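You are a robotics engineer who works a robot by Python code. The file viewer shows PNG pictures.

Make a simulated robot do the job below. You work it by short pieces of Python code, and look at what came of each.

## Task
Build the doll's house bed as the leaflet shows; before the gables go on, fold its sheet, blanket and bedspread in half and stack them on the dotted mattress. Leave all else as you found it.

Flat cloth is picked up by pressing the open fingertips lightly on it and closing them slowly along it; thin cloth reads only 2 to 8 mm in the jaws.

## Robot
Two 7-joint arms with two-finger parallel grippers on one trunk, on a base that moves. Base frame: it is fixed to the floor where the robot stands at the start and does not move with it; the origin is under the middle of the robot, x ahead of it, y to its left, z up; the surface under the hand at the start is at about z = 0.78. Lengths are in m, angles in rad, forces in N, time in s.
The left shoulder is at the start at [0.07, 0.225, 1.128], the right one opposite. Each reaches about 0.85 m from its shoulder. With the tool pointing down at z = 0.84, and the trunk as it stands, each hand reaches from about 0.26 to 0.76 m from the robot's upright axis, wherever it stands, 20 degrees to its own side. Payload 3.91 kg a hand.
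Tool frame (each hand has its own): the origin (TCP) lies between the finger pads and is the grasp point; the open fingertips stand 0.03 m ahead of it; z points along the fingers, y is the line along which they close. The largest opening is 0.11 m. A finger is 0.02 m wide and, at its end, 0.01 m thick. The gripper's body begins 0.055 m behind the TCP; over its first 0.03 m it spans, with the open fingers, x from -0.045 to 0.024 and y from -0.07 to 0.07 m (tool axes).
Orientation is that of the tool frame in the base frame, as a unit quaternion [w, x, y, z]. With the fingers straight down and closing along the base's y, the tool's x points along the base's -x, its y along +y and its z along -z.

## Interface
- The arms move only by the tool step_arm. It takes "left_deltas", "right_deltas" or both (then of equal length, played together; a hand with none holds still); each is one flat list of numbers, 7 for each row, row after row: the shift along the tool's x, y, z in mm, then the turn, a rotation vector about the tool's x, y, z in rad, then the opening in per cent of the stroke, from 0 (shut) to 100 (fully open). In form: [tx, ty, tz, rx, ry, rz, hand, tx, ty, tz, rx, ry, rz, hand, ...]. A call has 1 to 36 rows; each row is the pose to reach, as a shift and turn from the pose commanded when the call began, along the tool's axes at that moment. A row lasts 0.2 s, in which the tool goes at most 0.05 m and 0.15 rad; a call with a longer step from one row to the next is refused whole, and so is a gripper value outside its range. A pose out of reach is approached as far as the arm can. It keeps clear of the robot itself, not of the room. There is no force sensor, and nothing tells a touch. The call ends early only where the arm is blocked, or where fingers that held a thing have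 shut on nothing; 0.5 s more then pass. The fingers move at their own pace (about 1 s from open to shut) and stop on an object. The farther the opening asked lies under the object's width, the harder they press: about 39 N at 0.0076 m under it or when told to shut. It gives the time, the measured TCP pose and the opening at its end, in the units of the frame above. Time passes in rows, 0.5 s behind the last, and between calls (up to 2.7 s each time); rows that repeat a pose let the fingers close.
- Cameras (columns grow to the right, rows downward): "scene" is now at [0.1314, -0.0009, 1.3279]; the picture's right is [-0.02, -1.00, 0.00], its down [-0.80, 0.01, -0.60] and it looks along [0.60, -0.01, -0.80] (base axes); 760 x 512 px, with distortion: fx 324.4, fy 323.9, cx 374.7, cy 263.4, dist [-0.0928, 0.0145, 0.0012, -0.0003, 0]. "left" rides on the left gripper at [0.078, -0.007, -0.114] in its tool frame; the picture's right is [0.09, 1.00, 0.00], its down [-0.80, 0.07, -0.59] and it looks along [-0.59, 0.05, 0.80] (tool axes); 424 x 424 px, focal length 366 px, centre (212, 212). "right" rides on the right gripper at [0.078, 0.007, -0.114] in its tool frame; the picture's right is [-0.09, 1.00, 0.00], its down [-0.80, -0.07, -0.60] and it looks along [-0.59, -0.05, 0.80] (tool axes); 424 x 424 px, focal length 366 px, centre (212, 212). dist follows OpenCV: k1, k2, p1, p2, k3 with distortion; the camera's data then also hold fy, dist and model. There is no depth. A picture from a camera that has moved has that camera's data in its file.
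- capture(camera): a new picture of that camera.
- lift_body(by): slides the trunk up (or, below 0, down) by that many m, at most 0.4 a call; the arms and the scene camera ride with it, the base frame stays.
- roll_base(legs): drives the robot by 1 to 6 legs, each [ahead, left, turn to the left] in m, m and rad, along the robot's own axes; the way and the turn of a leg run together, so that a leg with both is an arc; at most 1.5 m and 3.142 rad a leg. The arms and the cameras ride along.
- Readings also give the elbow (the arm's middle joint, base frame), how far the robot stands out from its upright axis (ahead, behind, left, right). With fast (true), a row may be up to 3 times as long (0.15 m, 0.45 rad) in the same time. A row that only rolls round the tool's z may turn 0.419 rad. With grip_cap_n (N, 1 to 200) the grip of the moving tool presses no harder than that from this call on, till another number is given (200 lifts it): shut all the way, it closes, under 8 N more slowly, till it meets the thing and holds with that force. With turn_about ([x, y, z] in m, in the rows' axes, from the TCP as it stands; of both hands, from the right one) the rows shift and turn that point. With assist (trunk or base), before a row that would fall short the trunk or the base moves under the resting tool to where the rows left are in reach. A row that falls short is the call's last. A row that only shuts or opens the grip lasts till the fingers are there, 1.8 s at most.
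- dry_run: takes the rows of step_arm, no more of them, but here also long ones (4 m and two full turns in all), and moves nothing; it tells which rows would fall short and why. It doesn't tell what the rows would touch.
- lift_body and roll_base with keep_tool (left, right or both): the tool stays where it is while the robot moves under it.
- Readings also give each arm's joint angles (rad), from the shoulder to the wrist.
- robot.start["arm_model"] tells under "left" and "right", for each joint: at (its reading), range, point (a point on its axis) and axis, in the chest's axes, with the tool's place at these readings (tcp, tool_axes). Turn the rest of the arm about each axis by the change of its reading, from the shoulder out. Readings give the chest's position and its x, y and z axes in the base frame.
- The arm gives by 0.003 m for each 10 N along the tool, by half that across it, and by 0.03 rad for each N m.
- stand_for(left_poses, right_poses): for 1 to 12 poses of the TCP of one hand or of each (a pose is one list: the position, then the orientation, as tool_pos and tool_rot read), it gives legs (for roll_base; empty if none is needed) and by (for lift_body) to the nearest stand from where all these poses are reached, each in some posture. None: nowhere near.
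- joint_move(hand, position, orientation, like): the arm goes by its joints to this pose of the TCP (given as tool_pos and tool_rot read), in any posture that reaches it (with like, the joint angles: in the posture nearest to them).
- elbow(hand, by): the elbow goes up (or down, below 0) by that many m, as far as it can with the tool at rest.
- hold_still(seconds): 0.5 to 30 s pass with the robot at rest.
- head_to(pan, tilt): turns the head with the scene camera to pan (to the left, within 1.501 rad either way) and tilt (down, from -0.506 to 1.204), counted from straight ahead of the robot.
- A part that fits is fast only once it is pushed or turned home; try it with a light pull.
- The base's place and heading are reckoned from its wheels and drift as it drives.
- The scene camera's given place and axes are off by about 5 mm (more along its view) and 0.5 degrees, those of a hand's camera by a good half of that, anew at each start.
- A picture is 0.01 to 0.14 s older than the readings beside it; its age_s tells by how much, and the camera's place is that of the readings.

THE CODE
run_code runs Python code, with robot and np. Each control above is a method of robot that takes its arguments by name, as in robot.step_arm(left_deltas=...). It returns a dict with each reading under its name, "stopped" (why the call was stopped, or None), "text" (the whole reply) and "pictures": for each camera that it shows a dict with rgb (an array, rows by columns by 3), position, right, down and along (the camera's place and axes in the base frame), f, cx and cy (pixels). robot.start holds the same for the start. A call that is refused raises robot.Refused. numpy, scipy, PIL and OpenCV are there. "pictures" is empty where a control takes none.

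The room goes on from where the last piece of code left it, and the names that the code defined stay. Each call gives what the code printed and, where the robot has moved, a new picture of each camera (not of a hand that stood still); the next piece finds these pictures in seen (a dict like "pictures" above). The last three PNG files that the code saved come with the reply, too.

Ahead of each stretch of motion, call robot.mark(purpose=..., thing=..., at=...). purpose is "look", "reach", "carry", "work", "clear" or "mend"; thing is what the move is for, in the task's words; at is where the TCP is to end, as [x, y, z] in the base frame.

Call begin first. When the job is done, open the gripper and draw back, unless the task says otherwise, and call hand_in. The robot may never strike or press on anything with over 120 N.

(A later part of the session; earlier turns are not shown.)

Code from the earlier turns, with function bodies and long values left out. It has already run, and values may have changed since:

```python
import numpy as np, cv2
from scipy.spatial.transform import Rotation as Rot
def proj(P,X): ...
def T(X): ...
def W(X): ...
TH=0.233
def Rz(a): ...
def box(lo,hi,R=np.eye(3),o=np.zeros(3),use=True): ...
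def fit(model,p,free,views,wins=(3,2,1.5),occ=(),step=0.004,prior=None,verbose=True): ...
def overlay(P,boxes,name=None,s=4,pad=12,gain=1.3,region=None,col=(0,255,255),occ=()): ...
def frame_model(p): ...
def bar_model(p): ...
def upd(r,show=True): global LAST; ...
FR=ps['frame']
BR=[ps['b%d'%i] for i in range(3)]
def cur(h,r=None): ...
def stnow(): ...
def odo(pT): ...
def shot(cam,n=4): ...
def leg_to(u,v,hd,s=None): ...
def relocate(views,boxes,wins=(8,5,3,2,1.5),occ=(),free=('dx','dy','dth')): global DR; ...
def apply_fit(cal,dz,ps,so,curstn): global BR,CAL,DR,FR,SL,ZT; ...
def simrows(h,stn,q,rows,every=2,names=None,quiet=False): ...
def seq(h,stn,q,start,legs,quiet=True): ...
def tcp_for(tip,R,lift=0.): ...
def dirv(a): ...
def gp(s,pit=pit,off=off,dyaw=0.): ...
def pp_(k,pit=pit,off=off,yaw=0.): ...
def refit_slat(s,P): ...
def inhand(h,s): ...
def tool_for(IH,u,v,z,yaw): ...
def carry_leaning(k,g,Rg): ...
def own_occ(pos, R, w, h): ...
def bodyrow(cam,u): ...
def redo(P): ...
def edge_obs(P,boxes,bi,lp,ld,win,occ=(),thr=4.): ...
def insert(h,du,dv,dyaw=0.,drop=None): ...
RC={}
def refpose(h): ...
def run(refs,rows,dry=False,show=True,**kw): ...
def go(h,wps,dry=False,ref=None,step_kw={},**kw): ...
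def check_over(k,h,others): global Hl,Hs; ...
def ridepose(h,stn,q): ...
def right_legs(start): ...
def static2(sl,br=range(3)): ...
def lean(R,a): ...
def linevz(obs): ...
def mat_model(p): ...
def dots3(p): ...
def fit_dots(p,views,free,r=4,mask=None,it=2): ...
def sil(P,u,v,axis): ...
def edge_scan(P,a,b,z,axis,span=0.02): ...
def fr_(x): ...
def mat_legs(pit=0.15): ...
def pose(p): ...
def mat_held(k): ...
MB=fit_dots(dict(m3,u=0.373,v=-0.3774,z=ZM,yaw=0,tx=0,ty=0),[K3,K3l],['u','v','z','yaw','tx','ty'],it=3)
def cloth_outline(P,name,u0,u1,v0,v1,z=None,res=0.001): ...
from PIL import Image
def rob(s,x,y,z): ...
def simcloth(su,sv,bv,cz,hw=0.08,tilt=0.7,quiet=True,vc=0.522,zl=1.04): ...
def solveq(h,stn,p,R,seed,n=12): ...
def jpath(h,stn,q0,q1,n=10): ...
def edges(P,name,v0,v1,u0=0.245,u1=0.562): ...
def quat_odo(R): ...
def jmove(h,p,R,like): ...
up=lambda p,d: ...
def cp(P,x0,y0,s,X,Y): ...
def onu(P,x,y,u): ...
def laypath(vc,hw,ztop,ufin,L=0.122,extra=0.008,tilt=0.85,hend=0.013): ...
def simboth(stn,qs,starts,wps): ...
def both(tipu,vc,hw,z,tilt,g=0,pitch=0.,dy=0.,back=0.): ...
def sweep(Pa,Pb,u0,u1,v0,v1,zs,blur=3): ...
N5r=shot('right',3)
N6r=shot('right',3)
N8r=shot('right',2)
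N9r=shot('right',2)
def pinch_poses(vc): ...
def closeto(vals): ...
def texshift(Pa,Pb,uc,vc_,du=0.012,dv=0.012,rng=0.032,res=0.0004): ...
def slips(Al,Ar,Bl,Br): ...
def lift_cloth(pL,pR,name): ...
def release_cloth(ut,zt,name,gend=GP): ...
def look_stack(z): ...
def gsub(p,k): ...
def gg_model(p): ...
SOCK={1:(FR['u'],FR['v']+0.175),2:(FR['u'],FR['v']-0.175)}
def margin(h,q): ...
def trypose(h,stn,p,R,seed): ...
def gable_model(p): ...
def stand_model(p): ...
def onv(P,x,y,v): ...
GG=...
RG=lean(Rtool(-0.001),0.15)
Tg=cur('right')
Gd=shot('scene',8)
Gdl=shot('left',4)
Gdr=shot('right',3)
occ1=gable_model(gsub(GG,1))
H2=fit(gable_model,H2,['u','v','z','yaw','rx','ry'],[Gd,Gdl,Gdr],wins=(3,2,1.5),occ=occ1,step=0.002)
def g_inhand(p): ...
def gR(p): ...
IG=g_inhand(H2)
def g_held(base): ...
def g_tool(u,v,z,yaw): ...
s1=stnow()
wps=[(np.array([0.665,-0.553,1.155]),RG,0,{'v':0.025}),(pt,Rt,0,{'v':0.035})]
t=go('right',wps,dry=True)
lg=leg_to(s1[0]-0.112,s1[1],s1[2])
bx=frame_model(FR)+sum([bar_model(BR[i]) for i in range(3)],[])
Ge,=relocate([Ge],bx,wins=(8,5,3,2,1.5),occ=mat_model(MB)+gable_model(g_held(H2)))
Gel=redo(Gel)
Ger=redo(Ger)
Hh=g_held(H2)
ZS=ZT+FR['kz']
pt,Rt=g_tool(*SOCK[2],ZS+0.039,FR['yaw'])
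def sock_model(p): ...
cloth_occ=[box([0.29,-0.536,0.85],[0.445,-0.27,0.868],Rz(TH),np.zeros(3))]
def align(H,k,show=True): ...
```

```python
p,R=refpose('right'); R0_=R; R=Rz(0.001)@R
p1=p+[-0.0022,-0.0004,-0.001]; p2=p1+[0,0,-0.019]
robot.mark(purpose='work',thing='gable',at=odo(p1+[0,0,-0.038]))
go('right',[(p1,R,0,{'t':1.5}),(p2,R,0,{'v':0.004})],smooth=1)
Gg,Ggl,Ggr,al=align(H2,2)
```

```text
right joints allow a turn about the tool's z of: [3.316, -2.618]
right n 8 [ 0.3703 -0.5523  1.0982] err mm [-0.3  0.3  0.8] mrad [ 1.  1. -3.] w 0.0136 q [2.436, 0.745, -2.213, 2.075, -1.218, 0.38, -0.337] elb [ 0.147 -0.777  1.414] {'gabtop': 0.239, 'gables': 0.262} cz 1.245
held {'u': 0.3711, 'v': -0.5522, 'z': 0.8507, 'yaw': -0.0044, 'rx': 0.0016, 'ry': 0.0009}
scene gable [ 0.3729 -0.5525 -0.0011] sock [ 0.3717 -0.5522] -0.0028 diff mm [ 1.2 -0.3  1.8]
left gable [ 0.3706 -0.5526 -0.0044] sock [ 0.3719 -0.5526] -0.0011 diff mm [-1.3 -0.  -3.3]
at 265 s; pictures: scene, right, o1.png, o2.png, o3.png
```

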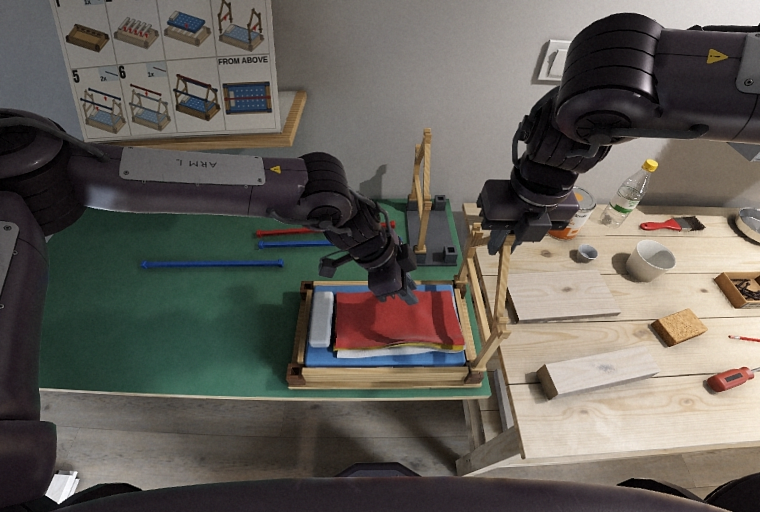

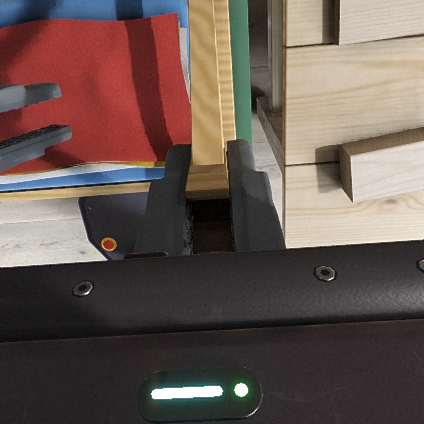

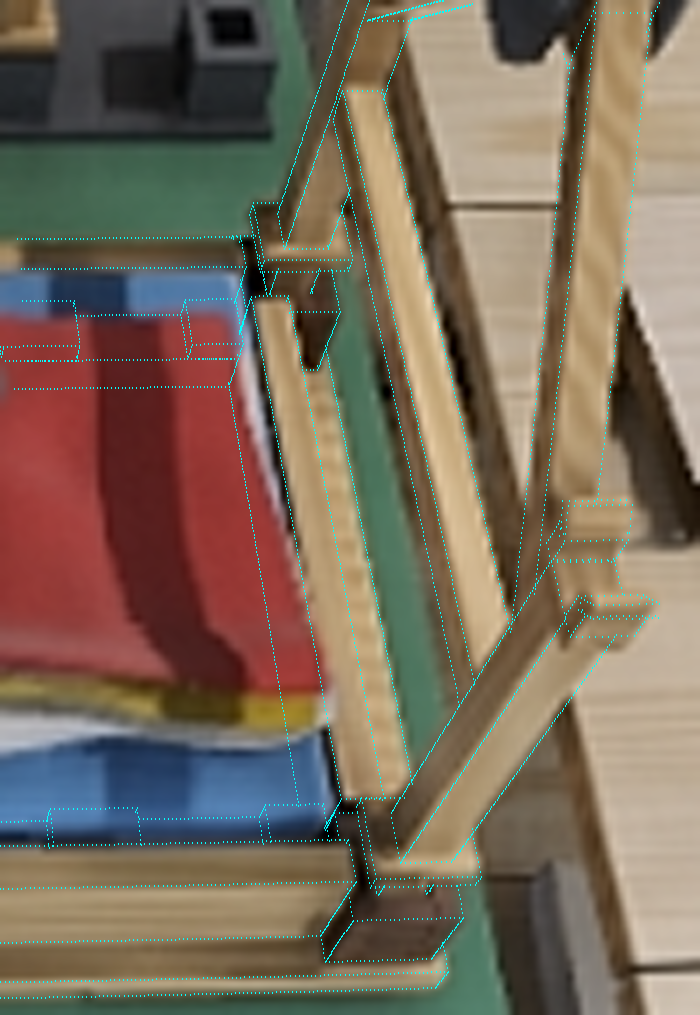

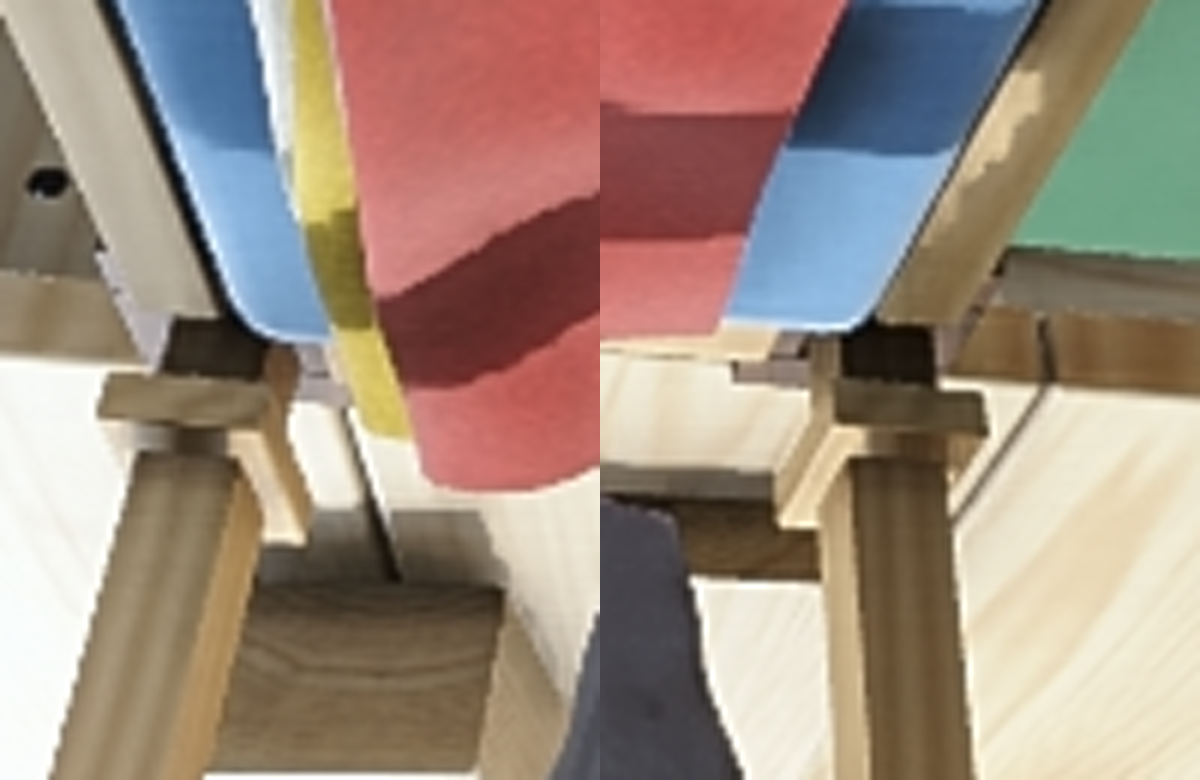

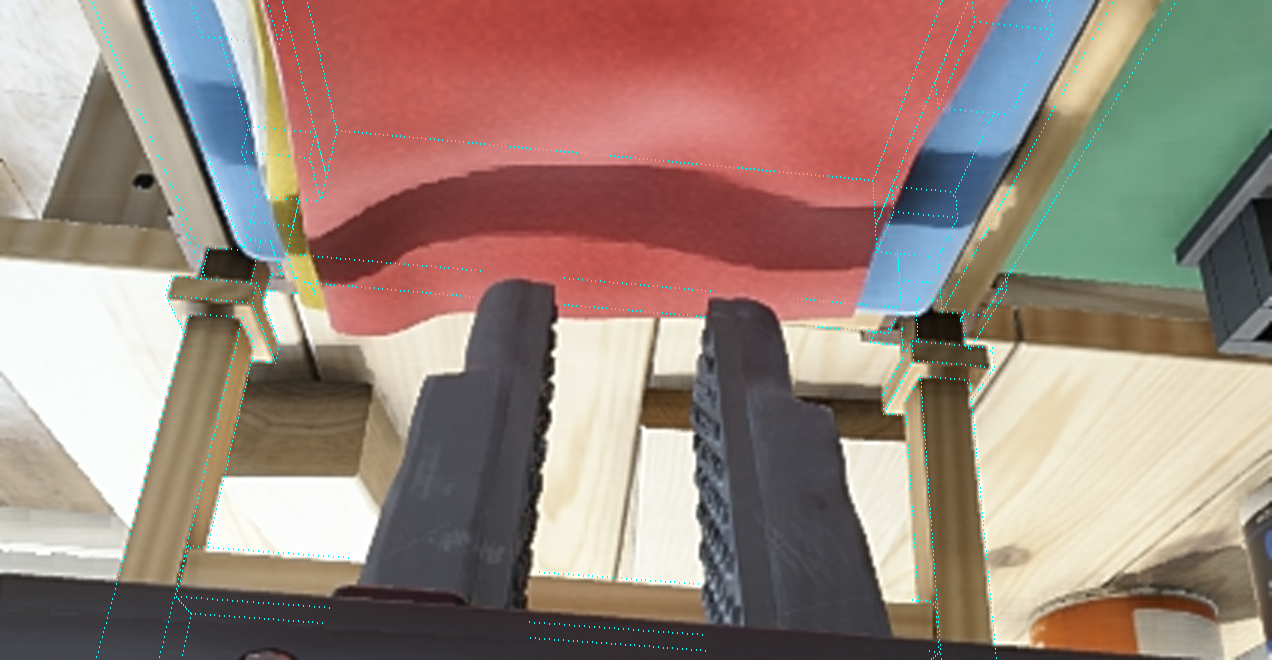

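```python
p3=p2+[0.0007,0,-0.0205]
go('right',[(p3,R,0,{'v':0.004})],ref={'right':(p2,R)},smooth=1)
Gh,Ghl,Ghr,al=align(H2,2)
```

```text
right joints allow a turn about the tool's z of: [3.316, -2.618]
right n 7 [ 0.3707 -0.5517  1.0802] err mm [-0.6  0.8  3.3] mrad [-3.  2. -4.] w 0.0136 q [2.407, 0.735, -2.244, 2.08, -1.178, 0.339, -0.325] elb [ 0.154 -0.774  1.41 ] {'gabtop': 0.229, 'gables': 0.246} cz 1.2458
held {'u': 0.3714, 'v': -0.5527, 'z': 0.8327, 'yaw': -0.0047, 'rx': -0.0024, 'ry': 0.0014}
scene gable [ 0.3729 -0.5527 -0.0016] sock [ 0.3716 -0.552 ] -0.0026 diff mm [ 1.3 -0.7  0.9]
left gable [ 0.3706 -0.5528 -0.0047] sock [ 0.3717 -0.5521] -0.0011 diff mm [-1.1 -0.8 -3.6]
at 267 s; pictures: scene, right, o1.png, o2.png, o3.png
```

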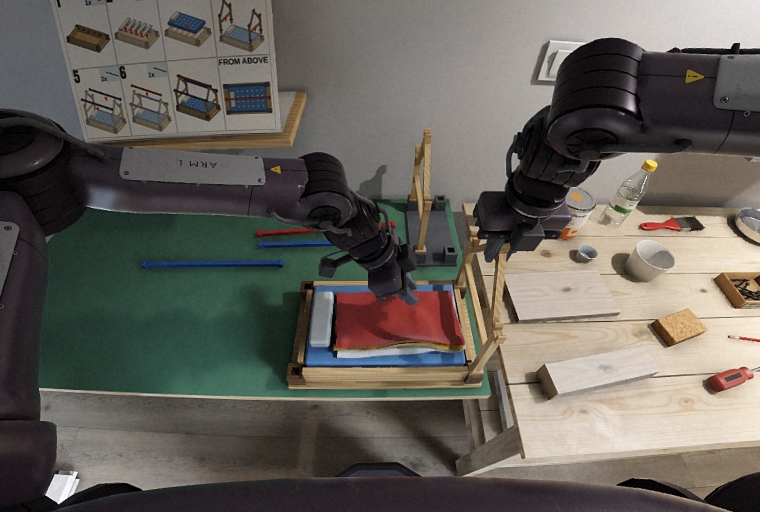

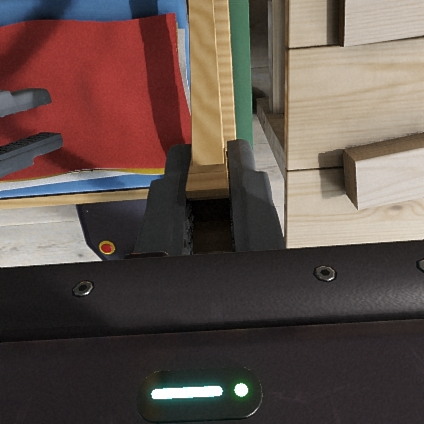

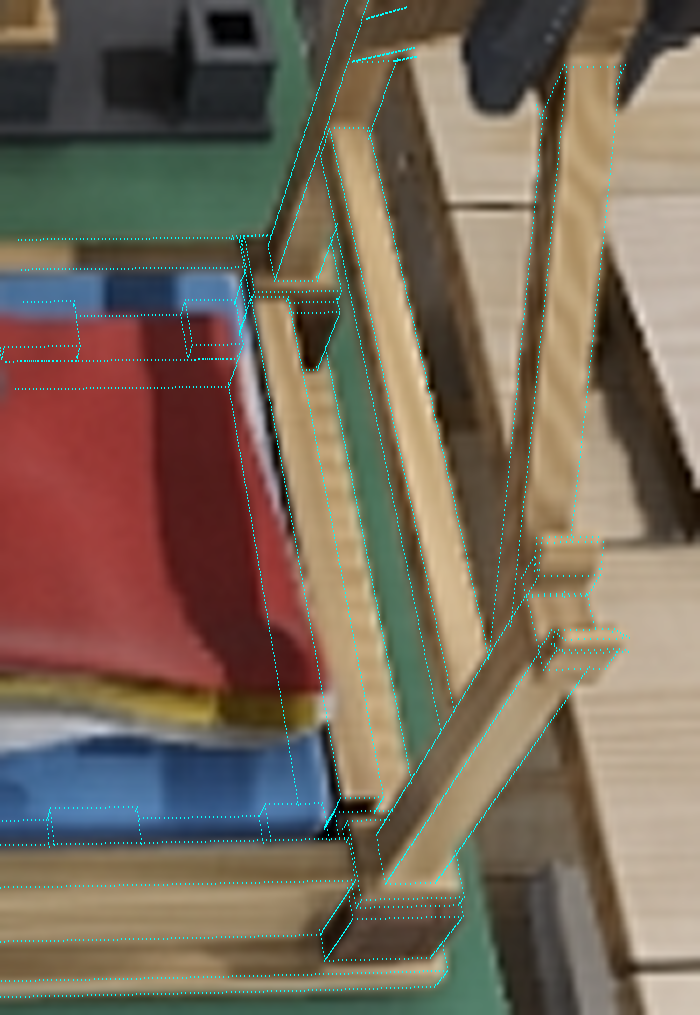

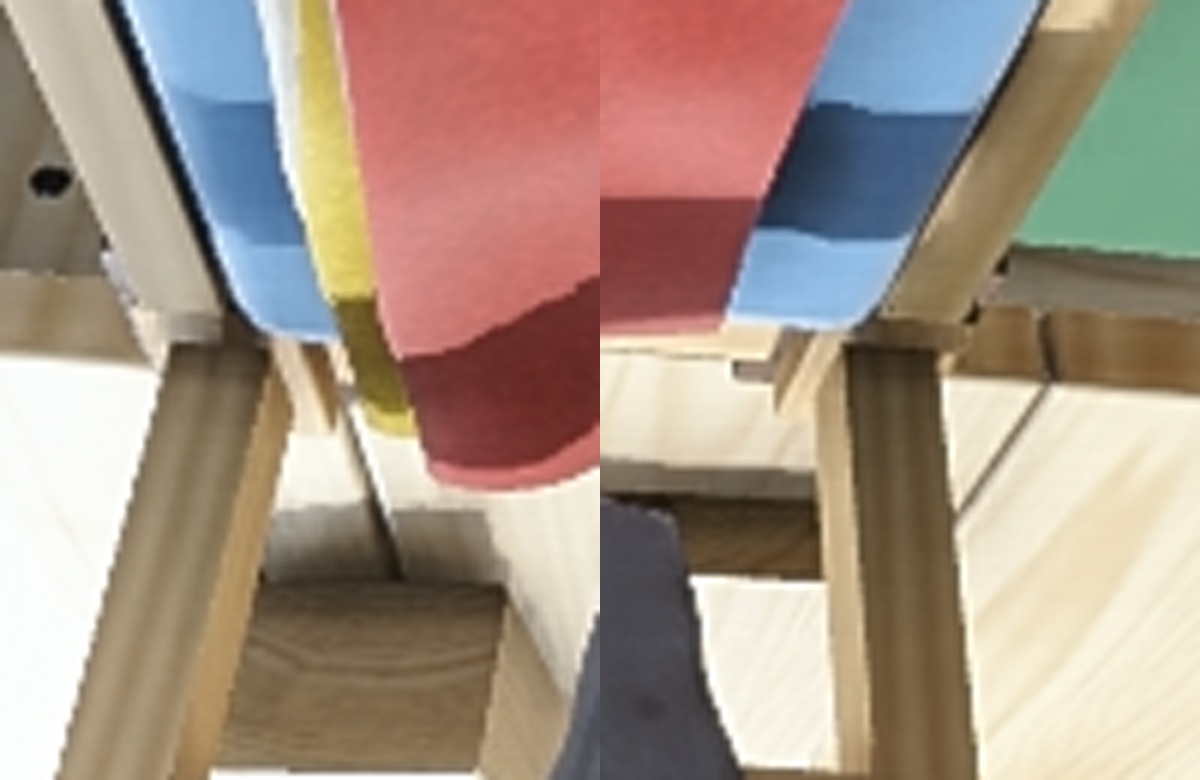

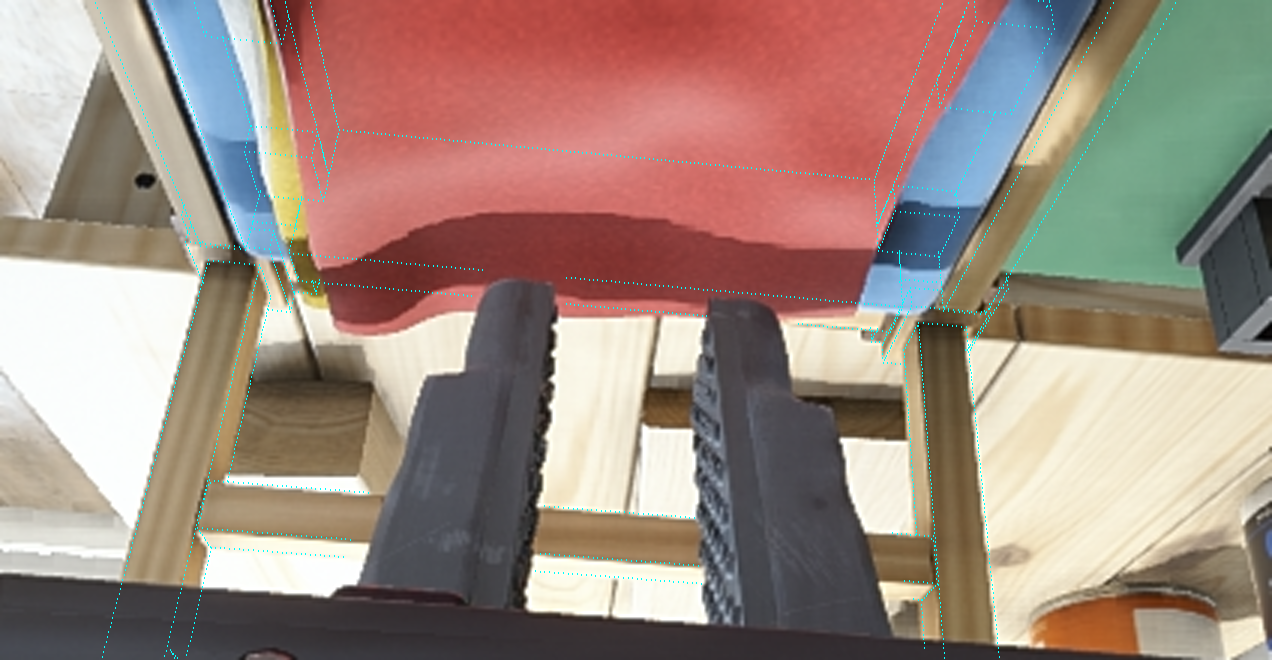

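```python
p4=p3+[0,0,-0.006]
go('right',[(p4,R,0,{'v':0.003})],ref={'right':(p3,R)},smooth=1,hold=1)
Gi,Gil,Gir,al=align(H2,2)
for nm,S_,L_ in (('before',Gh,Ghl),('pressed',Gi,Gil)):
    g=fit(gable_model,dict(g_held(H2),u=0.3712,v=-0.5527),['z'],[L_],wins=(3,2,1.5),occ=frame_model(FR)+mat_model(MB)+cloth_occ,step=0.002)
```

```text
right joints allow a turn about the tool's z of: [3.316, -2.618]
right n 4 [ 0.3708 -0.5515  1.0801] err mm [-0.5  1.   9.2] mrad [-3.  2. -4.] w 0.0136 q [2.402, 0.733, -2.243, 2.075, -1.178, 0.337, -0.328] elb [ 0.155 -0.773  1.41 ] {'gabtop': 0.228, 'gables': 0.246} cz 1.2458
held {'u': 0.3714, 'v': -0.5525, 'z': 0.8326, 'yaw': -0.0047, 'rx': -0.0024, 'ry': 0.0014}
scene gable [ 0.3729 -0.5526 -0.0014] sock [ 0.3717 -0.5522] -0.002 diff mm [ 1.2 -0.4  0.5]
left gable [ 0.3708 -0.5529 -0.0047] sock [ 0.3719 -0.5525] -0.0011 diff mm [-1.1 -0.4 -3.6]
{'z': 0.8334} n [231] med 0.56
{'z': 0.8333} n [234] med 0.48
at 268 s; pictures: scene, o1.png, o2.png, o3.png
```

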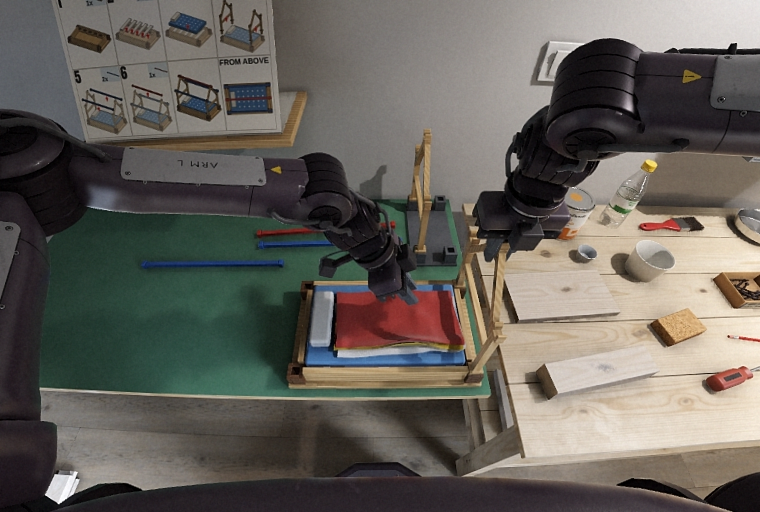

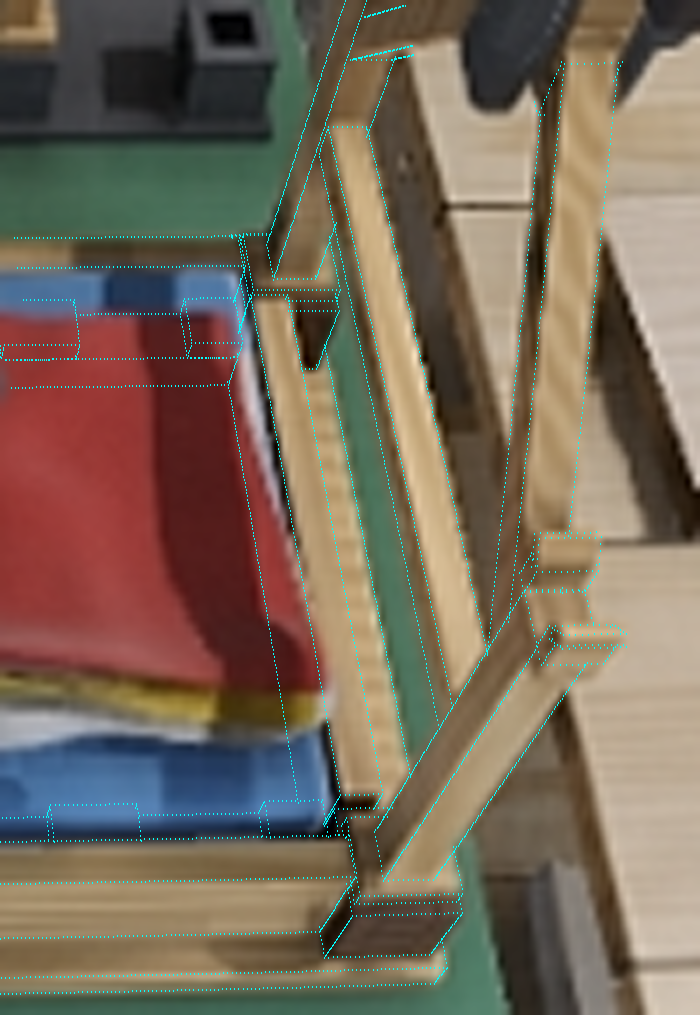

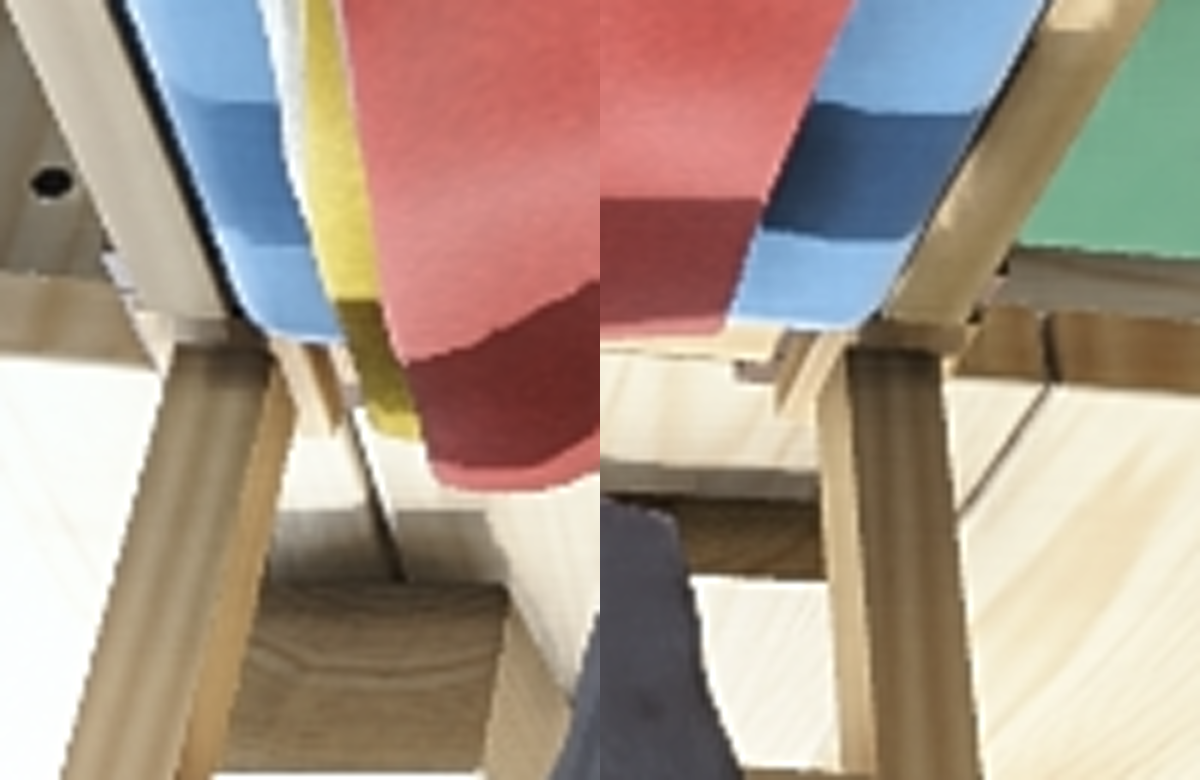

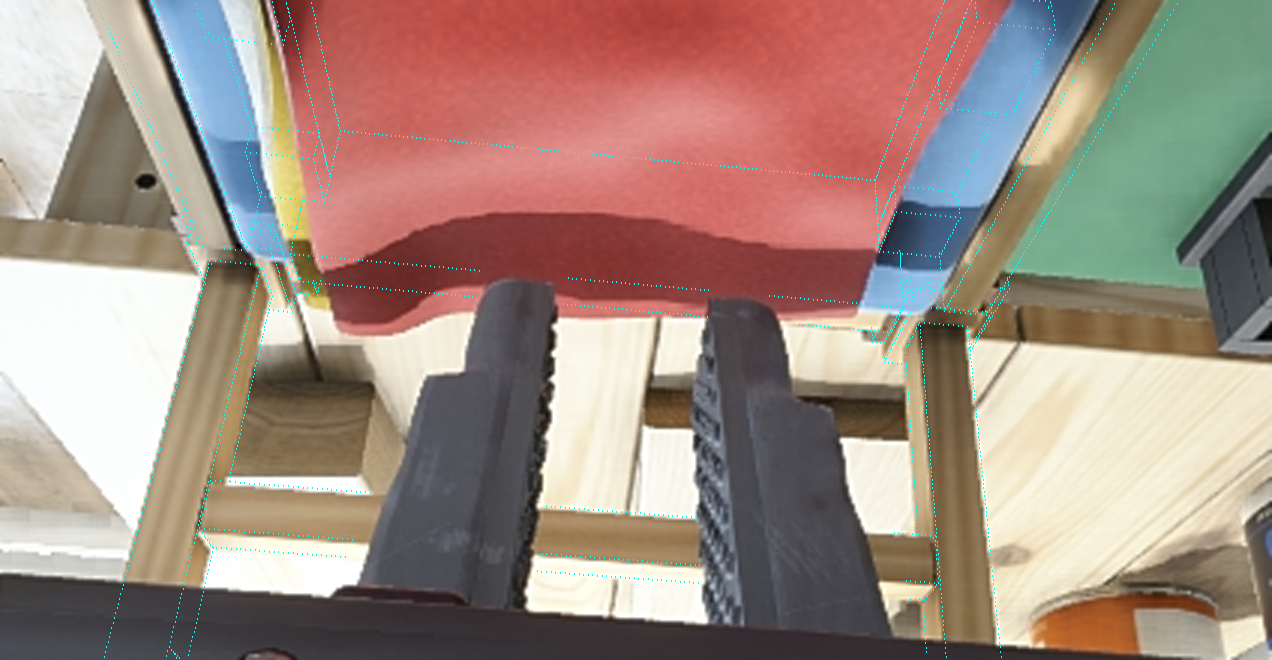

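```python
p5=np.array([p4[0],p4[1],1.0801-0.0006+0.004])
go('right',[(p5,R,0,{'v':0.004})],ref={'right':(p4,R)},smooth=1)
Gj=shot('scene',10); Gjl=shot('left',5)
def heights(S_,L_,k,H):
    sg=1 if k==1 else -1
    Hh=dict(g_held(H))
    for nm,vs in (('scene',[S_]),('left',[L_])):
        g=fit(gable_model,dict(Hh,u=H['uu'][nm],v=H['vv']),['z'],vs,wins=(4,3,2,1.5),occ=frame_model(FR)+mat_model(MB)+cloth_occ,step=0.002,verbose=False)
        def fm(p):
            Rr=Rz(TH)@Rot.from_rotvec([sg*p['lift']/0.37,0,0]).as_matrix()@Rz(-TH); c0=W(np.array([FR['u'],FR['v']-sg*0.195,ZT]))
            return [(Rr@(c-c0)+c0,h,Rr@Rb,use) for c,h,Rb,use in frame_model(dict(FR,u=FR['u']-0.0011))]
        f=fit(fm,{'lift':0.},['lift'],vs,wins=(4,3,2,1.5),occ=mat_model(MB)+cloth_occ+gable_model(Hh),step=0.002,verbose=False)
        print(nm,'gable z',round(g['z'],4),'frame end lift',round(f['lift'],4))
H2['uu']={'scene':0.3729,'left':0.3708}; H2['vv']=-0.5527
heights(Gi,Gil,2,H2); heights(Gj,Gjl,2,H2)
z=lambda P_,x0,y0,x1,y1,s:cv2.resize(P_['rgb'][y0:y1,x0:x1],None,fx=s,fy=s,interpolation=cv2.INTER_CUBIC)
Image.fromarray(np.vstack([np.hstack([z(P_,50,75,130,145,6),z(P_,275,95,355,165,6)]) for P_ in (Gil,Gjl)])).save('o1.png')
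Image.fromarray(np.hstack([z(P_,450,345,500,400,10) for P_ in (Gi,Gj)])).save('o2.png')
```

```text
right joints allow a turn about the tool's z of: [3.316, -2.618]
right n 5 [ 0.3705 -0.5521  1.0843] err mm [-0.9  0.5  0.8] mrad [ 1. -1. -3.] w 0.0136 q [2.414, 0.744, -2.234, 2.086, -1.189, 0.346, -0.326] elb [ 0.152 -0.776  1.41 ] {'gabtop': 0.231, 'gables': 0.25} cz 1.2455
scene gable z 0.8318 frame end lift 0.0003
left gable z 0.8381 frame end lift -0.0001
scene gable z 0.8363 frame end lift 0.0003
left gable z 0.8372 frame end lift 0.0009
at 269 s; pictures: scene, right, o1.png, o2.png
```

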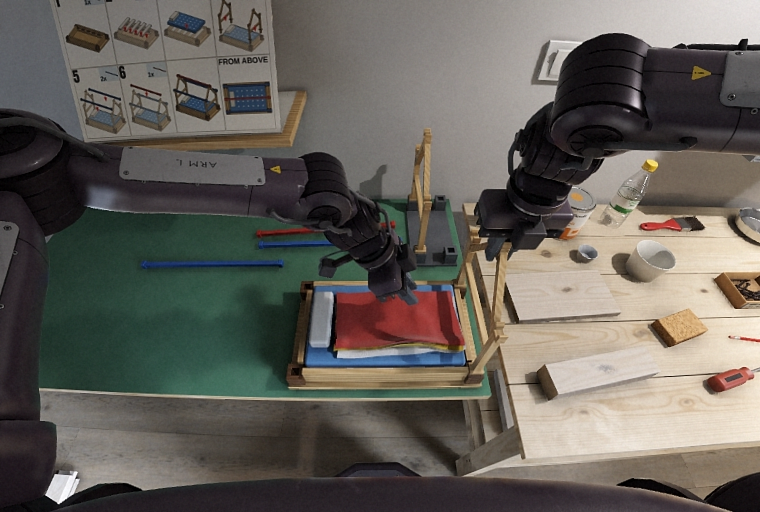

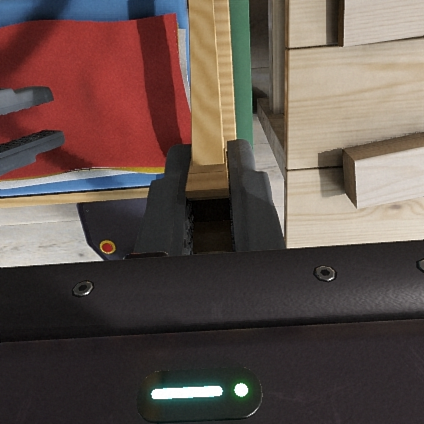

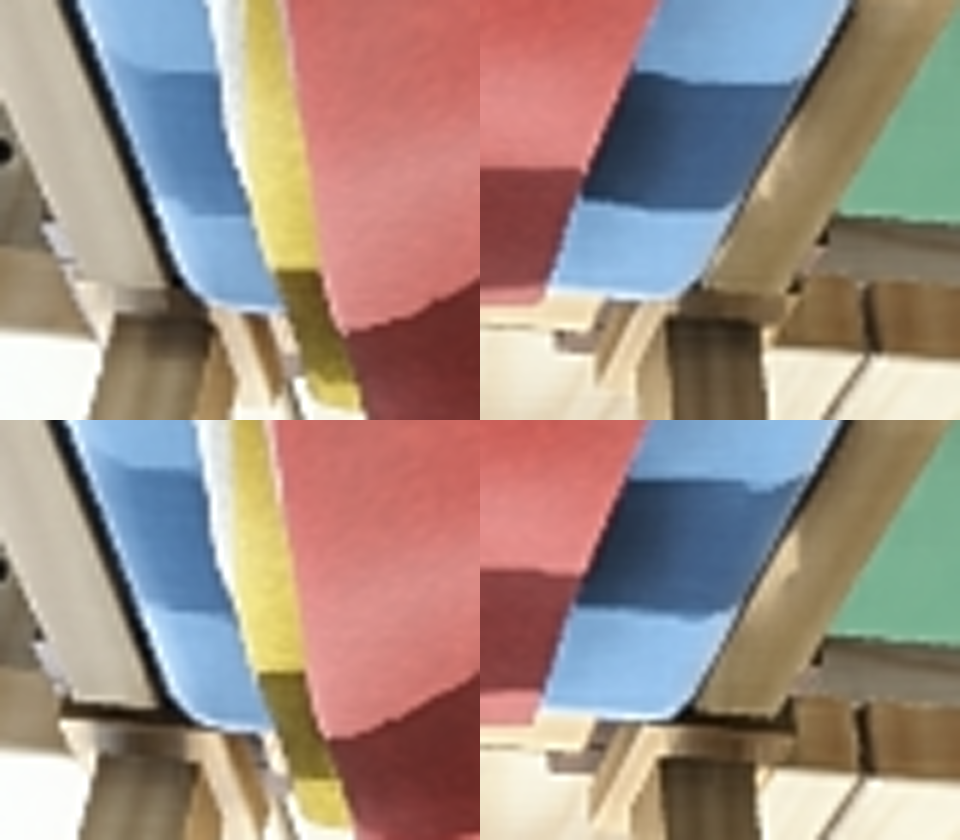

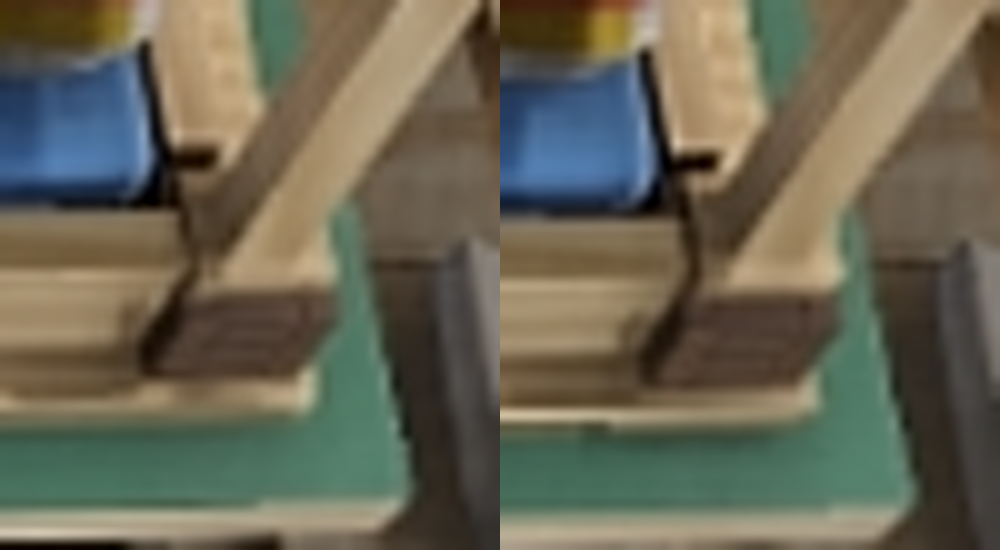

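```python
def gam(P_,x0,y0,x1,y1,s,g=0.55):
    a=cv2.resize(P_['rgb'][y0:y1,x0:x1],None,fx=s,fy=s,interpolation=cv2.INTER_CUBIC).astype(float)
    return (255*(a/255)**g).astype(np.uint8)
Image.fromarray(np.hstack([gam(N6r,65,35,170,145,6),gam(N9r,245,5,350,115,6)])).save('o1.png')
Image.fromarray(np.hstack([gam(N8r,285,0,390,110,6),gam(N5r,0,35,105,145,6)])).save('o2.png')
Image.fromarray(np.hstack([gam(Gdl,280,85,350,160,8),gam(Gdl,310,5,390,80,8)])).save('o3.png')
```

```text
at 269 s; pictures: o1.png, o2.png, o3.png
```

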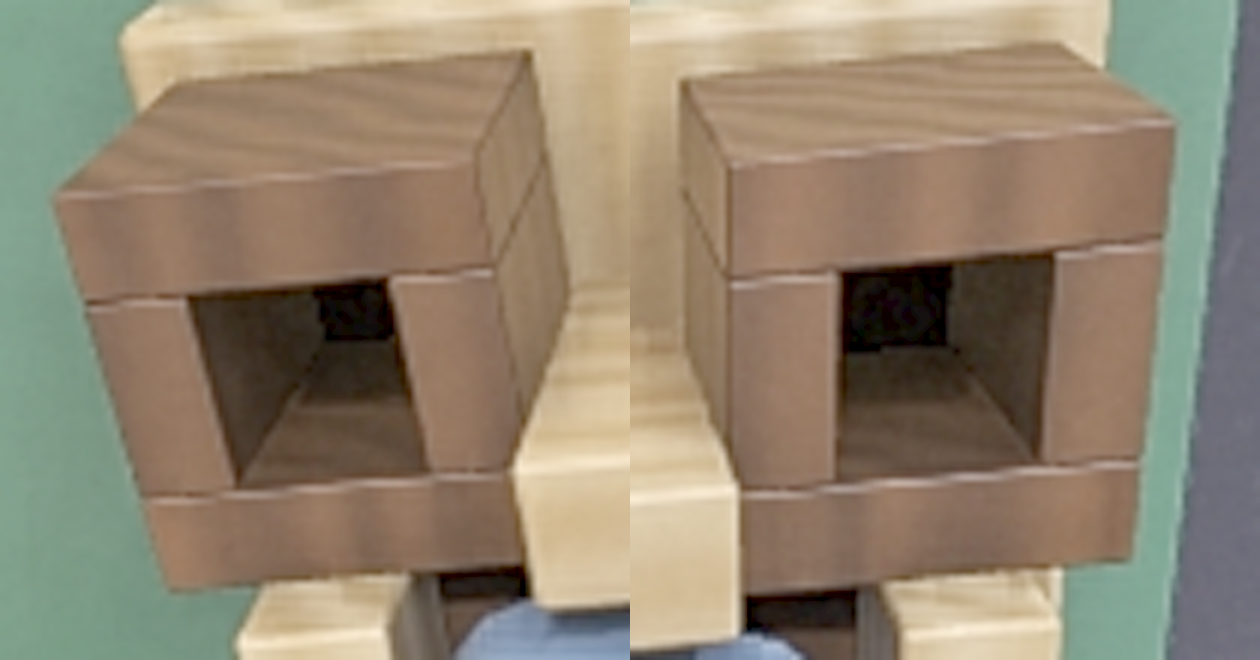

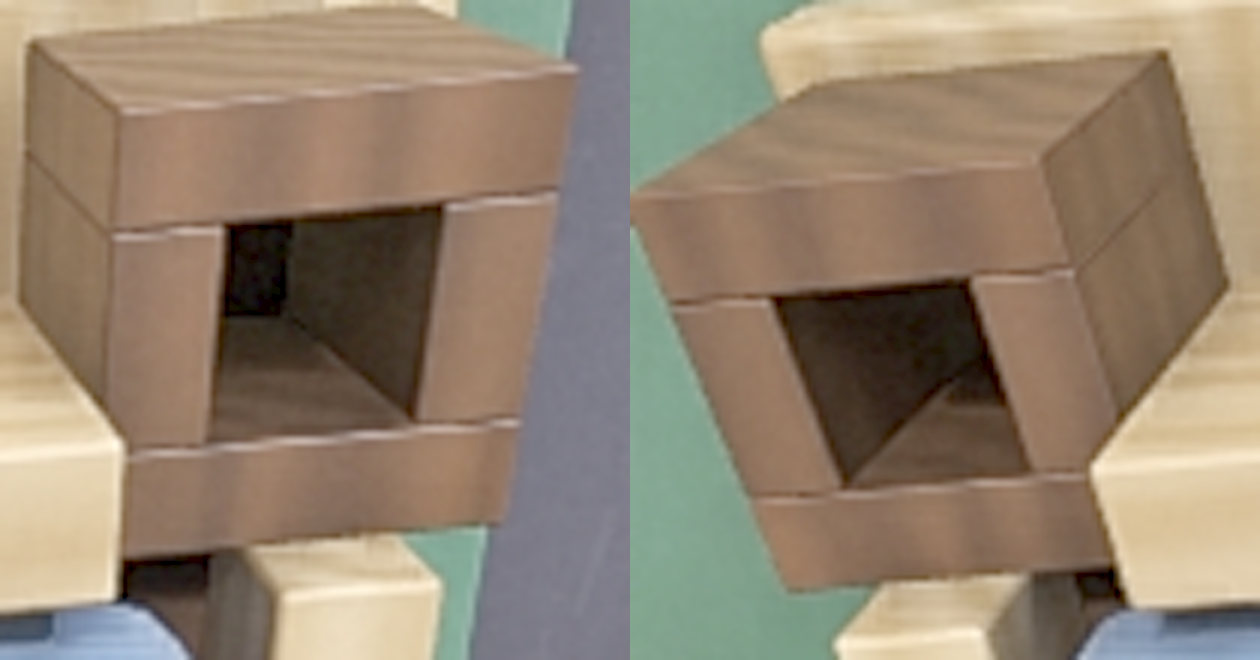

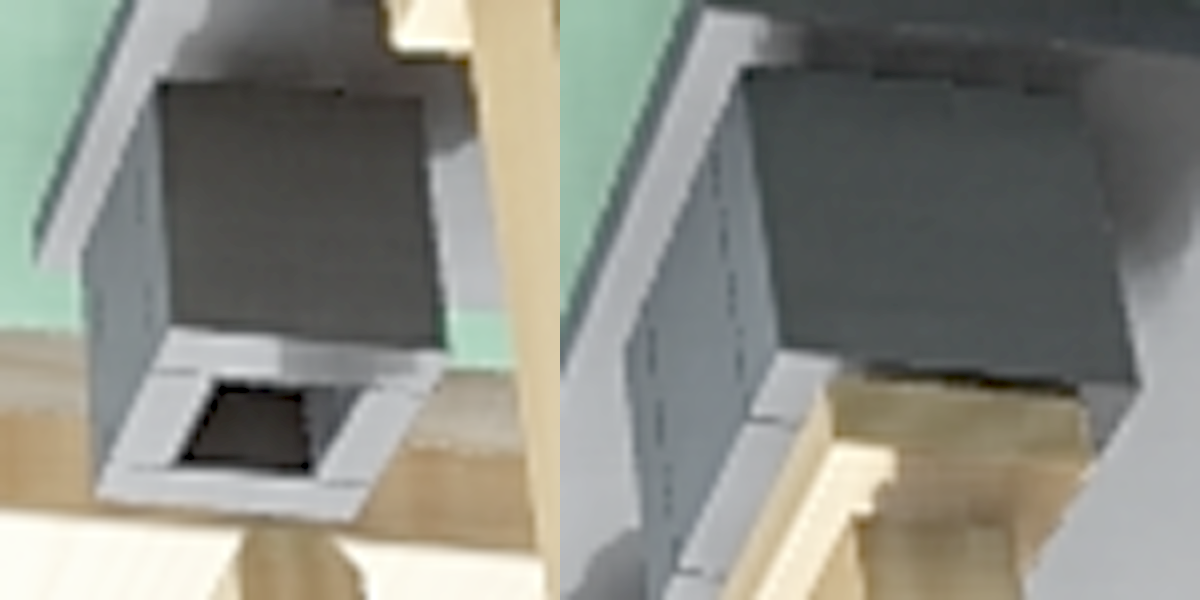

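```python
zs0=1.0795
pa=np.array([p4[0]+0.0003,p4[1]-0.0001,zs0+0.040]); pb=np.array([pa[0],pa[1],zs0-0.002])
go('right',[(pa,R,0,{'v':0.009})],ref={'right':(p5,R)},smooth=1)
Gk,Gkl,Gkr,al=align(H2,2,show=False)
assert abs(al['left'][0])<0.0018 and abs(al['scene'][1])<0.0015
go('right',[(up(pa,-0.014),R,0,{'v':0.005}),(pb,R,0,{'v':0.008})],ref={'right':(pa,R)},smooth=1)
```

```text
right joints allow a turn about the tool's z of: [3.316, -2.618]
right n 6 [ 0.3717 -0.5523  1.1201] err mm [0.1 0.3 0.6] mrad [ 1. -1. -3.] w 0.0136 q [2.475, 0.74, -2.194, 2.054, -1.253, 0.431, -0.356] elb [ 0.141 -0.775  1.421] {'gabtop': 0.251, 'gables': 0.277} cz 1.2455
held {'u': 0.373, 'v': -0.5523, 'z': 0.8726, 'yaw': -0.0045, 'rx': 0.0014, 'ry': -0.001}
scene gable [ 0.3735 -0.5522 -0.0014] sock [ 0.3717 -0.5522] -0.0027 diff mm [ 1.8 -0.1  1.3]
left gable [ 0.3716 -0.5526 -0.0045] sock [ 0.3719 -0.5527] -0.0011 diff mm [-0.3  0.1 -3.3]
right joints allow a turn about the tool's z of: [3.316, -2.618]
right n 8 [ 0.3708 -0.552   1.0801] err mm [-0.8  0.7  2.6] mrad [-1. -0. -3.] w 0.0136 q [2.402, 0.74, -2.238, 2.082, -1.182, 0.333, -0.326] elb [ 0.154 -0.775  1.409] {'gabtop': 0.229, 'gables': 0.246} cz 1.2461
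at 273 s; pictures: scene, right
```

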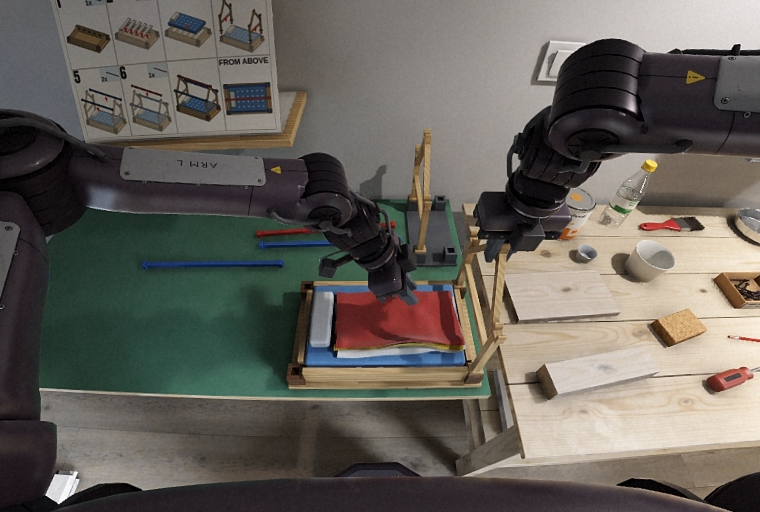

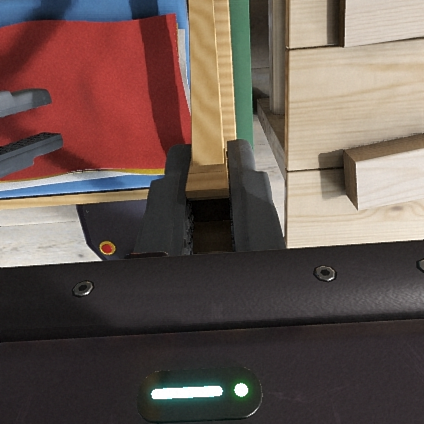

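```python
pc=np.array([pa[0],pa[1],zs0-0.015])
r=go('right',[(pc,R,0,{'v':0.005})],ref={'right':(pb,R)},smooth=1,hold=1)
print(r['stopped'])
Gl=shot('scene',6); Gll=shot('left',4); Glr=shot('right',3)
if not r['stopped']:
    zc=cur('right')[0][2]
    pd=np.array([pa[0],pa[1],zc-0.0006+0.003])
    go('right',[(pd,R,0,{'v':0.007})],ref={'right':(pc,R)},smooth=1)
    Gm=shot('scene',10); Gml=shot('left',5)
    heights(Gl,Gll,2,H2); heights(Gm,Gml,2,H2)
    Image.fromarray(np.vstack([np.hstack([z(P_,50,75,130,145,6),z(P_,275,95,355,165,6)]) for P_ in (Gll,Gml)])).save('o1.png')
```

```text
right joints allow a turn about the tool's z of: [3.316, -2.618]
right n 5 [ 0.3709 -0.5507  1.0791] err mm [-0.7  1.9 14.6] mrad [ -5. -12.  -2.] w 0.0136 q [2.389, 0.735, -2.236, 2.077, -1.178, 0.318, -0.325] elb [ 0.156 -0.774  1.408] {'gabtop': 0.229, 'gables': 0.245} cz 1.2463
None
right joints allow a turn about the tool's z of: [3.316, -2.618]
right n 4 [ 0.3709 -0.5524  1.0817] err mm [-0.7  0.2  0.2] mrad [ 0. -7. -3.] w 0.0136 q [2.403, 0.75, -2.229, 2.091, -1.19, 0.326, -0.325] elb [ 0.152 -0.778  1.408] {'gabtop': 0.231, 'gables': 0.248} cz 1.2459
scene gable z 0.8312 frame end lift 0.0002
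left gable z 0.8333 frame end lift -0.0
scene gable z 0.8361 frame end lift 0.0011
left gable z 0.8318 frame end lift 0.0003
at 275 s; pictures: scene, o1.png
```

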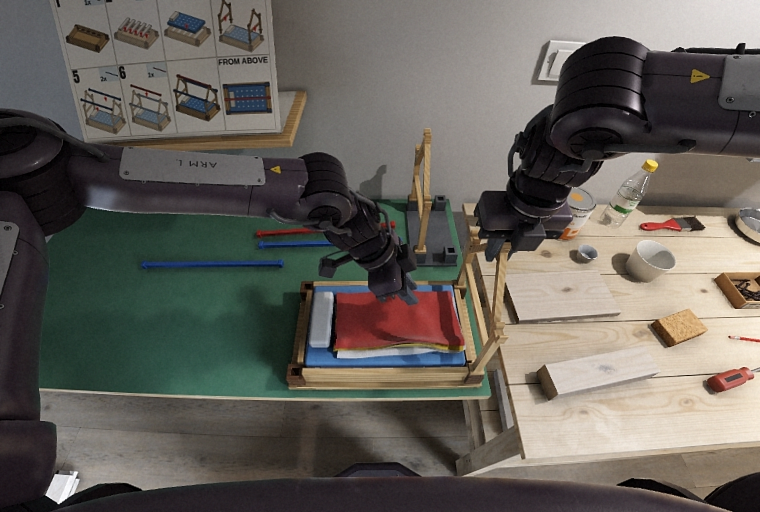

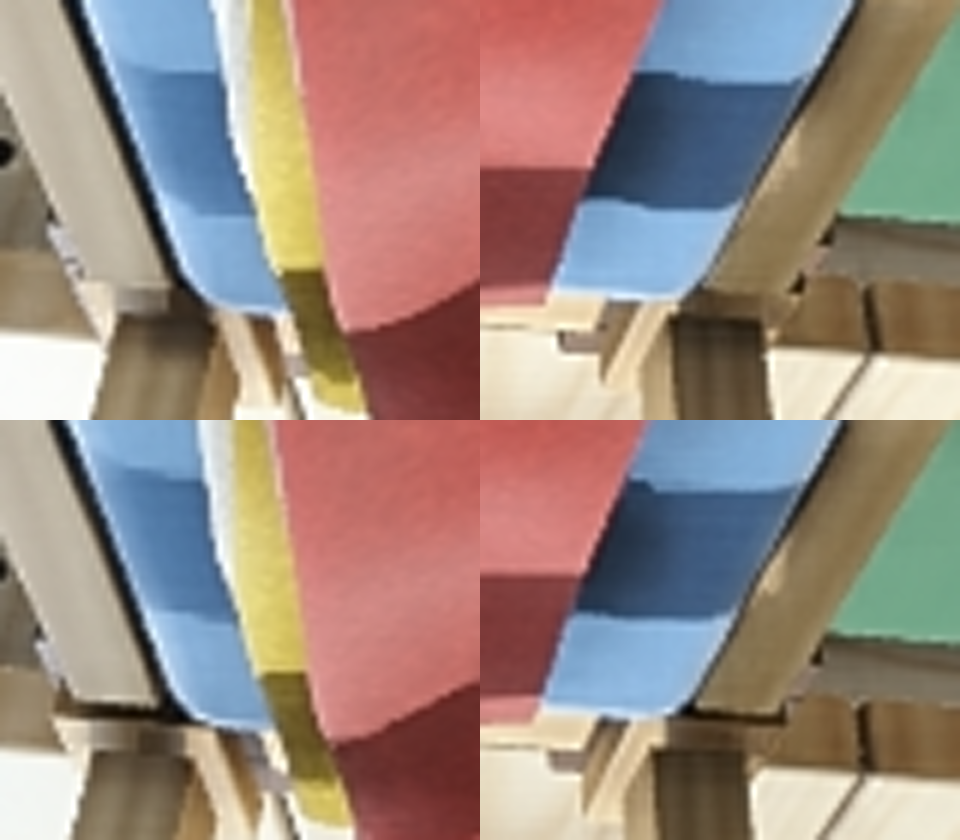

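```python
pe=np.array([pa[0],pa[1],1.0775])
go('right',[(pe,R,0,{'v':0.004})],ref={'right':(pd,R)},smooth=1)
s1=stnow(); SP=(0.032,-0.362,0.0,1.245)
eR=rob(s1,0.645,-0.111,1.155); eL=rob(s1,0.46,-0.015,0.962); pl,Rl=cur('left')
pz=np.array([pa[0],pa[1],1.079])
wps=[((pl,Rl,20),(pz,R,34),{'t':2}),((pl,Rl,20),(pz,R,36),{'t':1}),((pl,Rl,20),(pz+[-0.008,0,0.075],R,36),{'v':0.02}),((eL,Rl,20),(eR,Rz(s1[2])@RG,38),{'v':0.035})]
ref={'left':refpose('left'),'right':(pe,R)}
t=go(['left','right'],wps,dry=True,ref=ref); print(t); assert t.startswith('every')
robot.mark(purpose='clear',thing='gable',at=odo(eR))
go(['left','right'],wps,ref=ref)
Gn=shot('scene',10); Gnl=shot('left',4); Gnr=shot('right',4)
E2=dict(H2,u=0.372,v=-0.5524,z=0.832,yaw=-0.002,rx=0,ry=0)
E2=fit(gable_model,E2,['u','v','z','yaw','rx','ry'],[Gn,Gnl,Gnr],wins=(3,2,1.5),occ=frame_model(FR)+mat_model(MB)+cloth_occ,step=0.002)
overlay(Gn,gable_model(E2),name='o1.png',s=5,gain=1.0)
```

```text
right joints allow a turn about the tool's z of: [3.316, -2.618]
right n 2 [ 0.3714 -0.5521  1.0797] err mm [-0.2  0.5  2.2] mrad [-2. -4.  2.] w 0.0136 q [2.396, 0.747, -2.229, 2.086, -1.187, 0.325, -0.33] elb [ 0.154 -0.777  1.408] {'gabtop': 0.229, 'gables': 0.247} cz 1.2461
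every row is in reach
left joints allow a turn about the tool's z of: [4.712, -1.745]
right joints allow a turn about the tool's z of: [3.84, -2.443]
left n 15 [ 0.3795 -0.375   0.962 ] err mm [0.  0.6 0. ] mrad [ 0. -0. -0.] w 0.0208 q [1.808, 0.497, -2.028, 1.824, -0.702, 0.225, 1.384] elb [ 0.255 -0.007  1.301] {'bed': 0.165, 'gables': 0.184} cz 1.2449
right n 15 [ 0.5642 -0.4708  1.1554] err mm [-0.3  0.8  0.4] mrad [ 2. -1.  4.] w 0.0408 q [2.197, 0.068, -2.327, 0.984, -1.222, 0.782, -0.7] elb [ 0.24 -0.59  1.41] {'gabtop': 0.151, 'wall': 0.187} cz 1.2449
{'u': 0.3699, 'v': -0.552, 'z': 0.8338, 'yaw': -0.0002, 'rx': 0.0034, 'ry': 0.0079} n [1000, 153, 36] med 0.37
at 281 s; pictures: scene, right, left, o1.png
```

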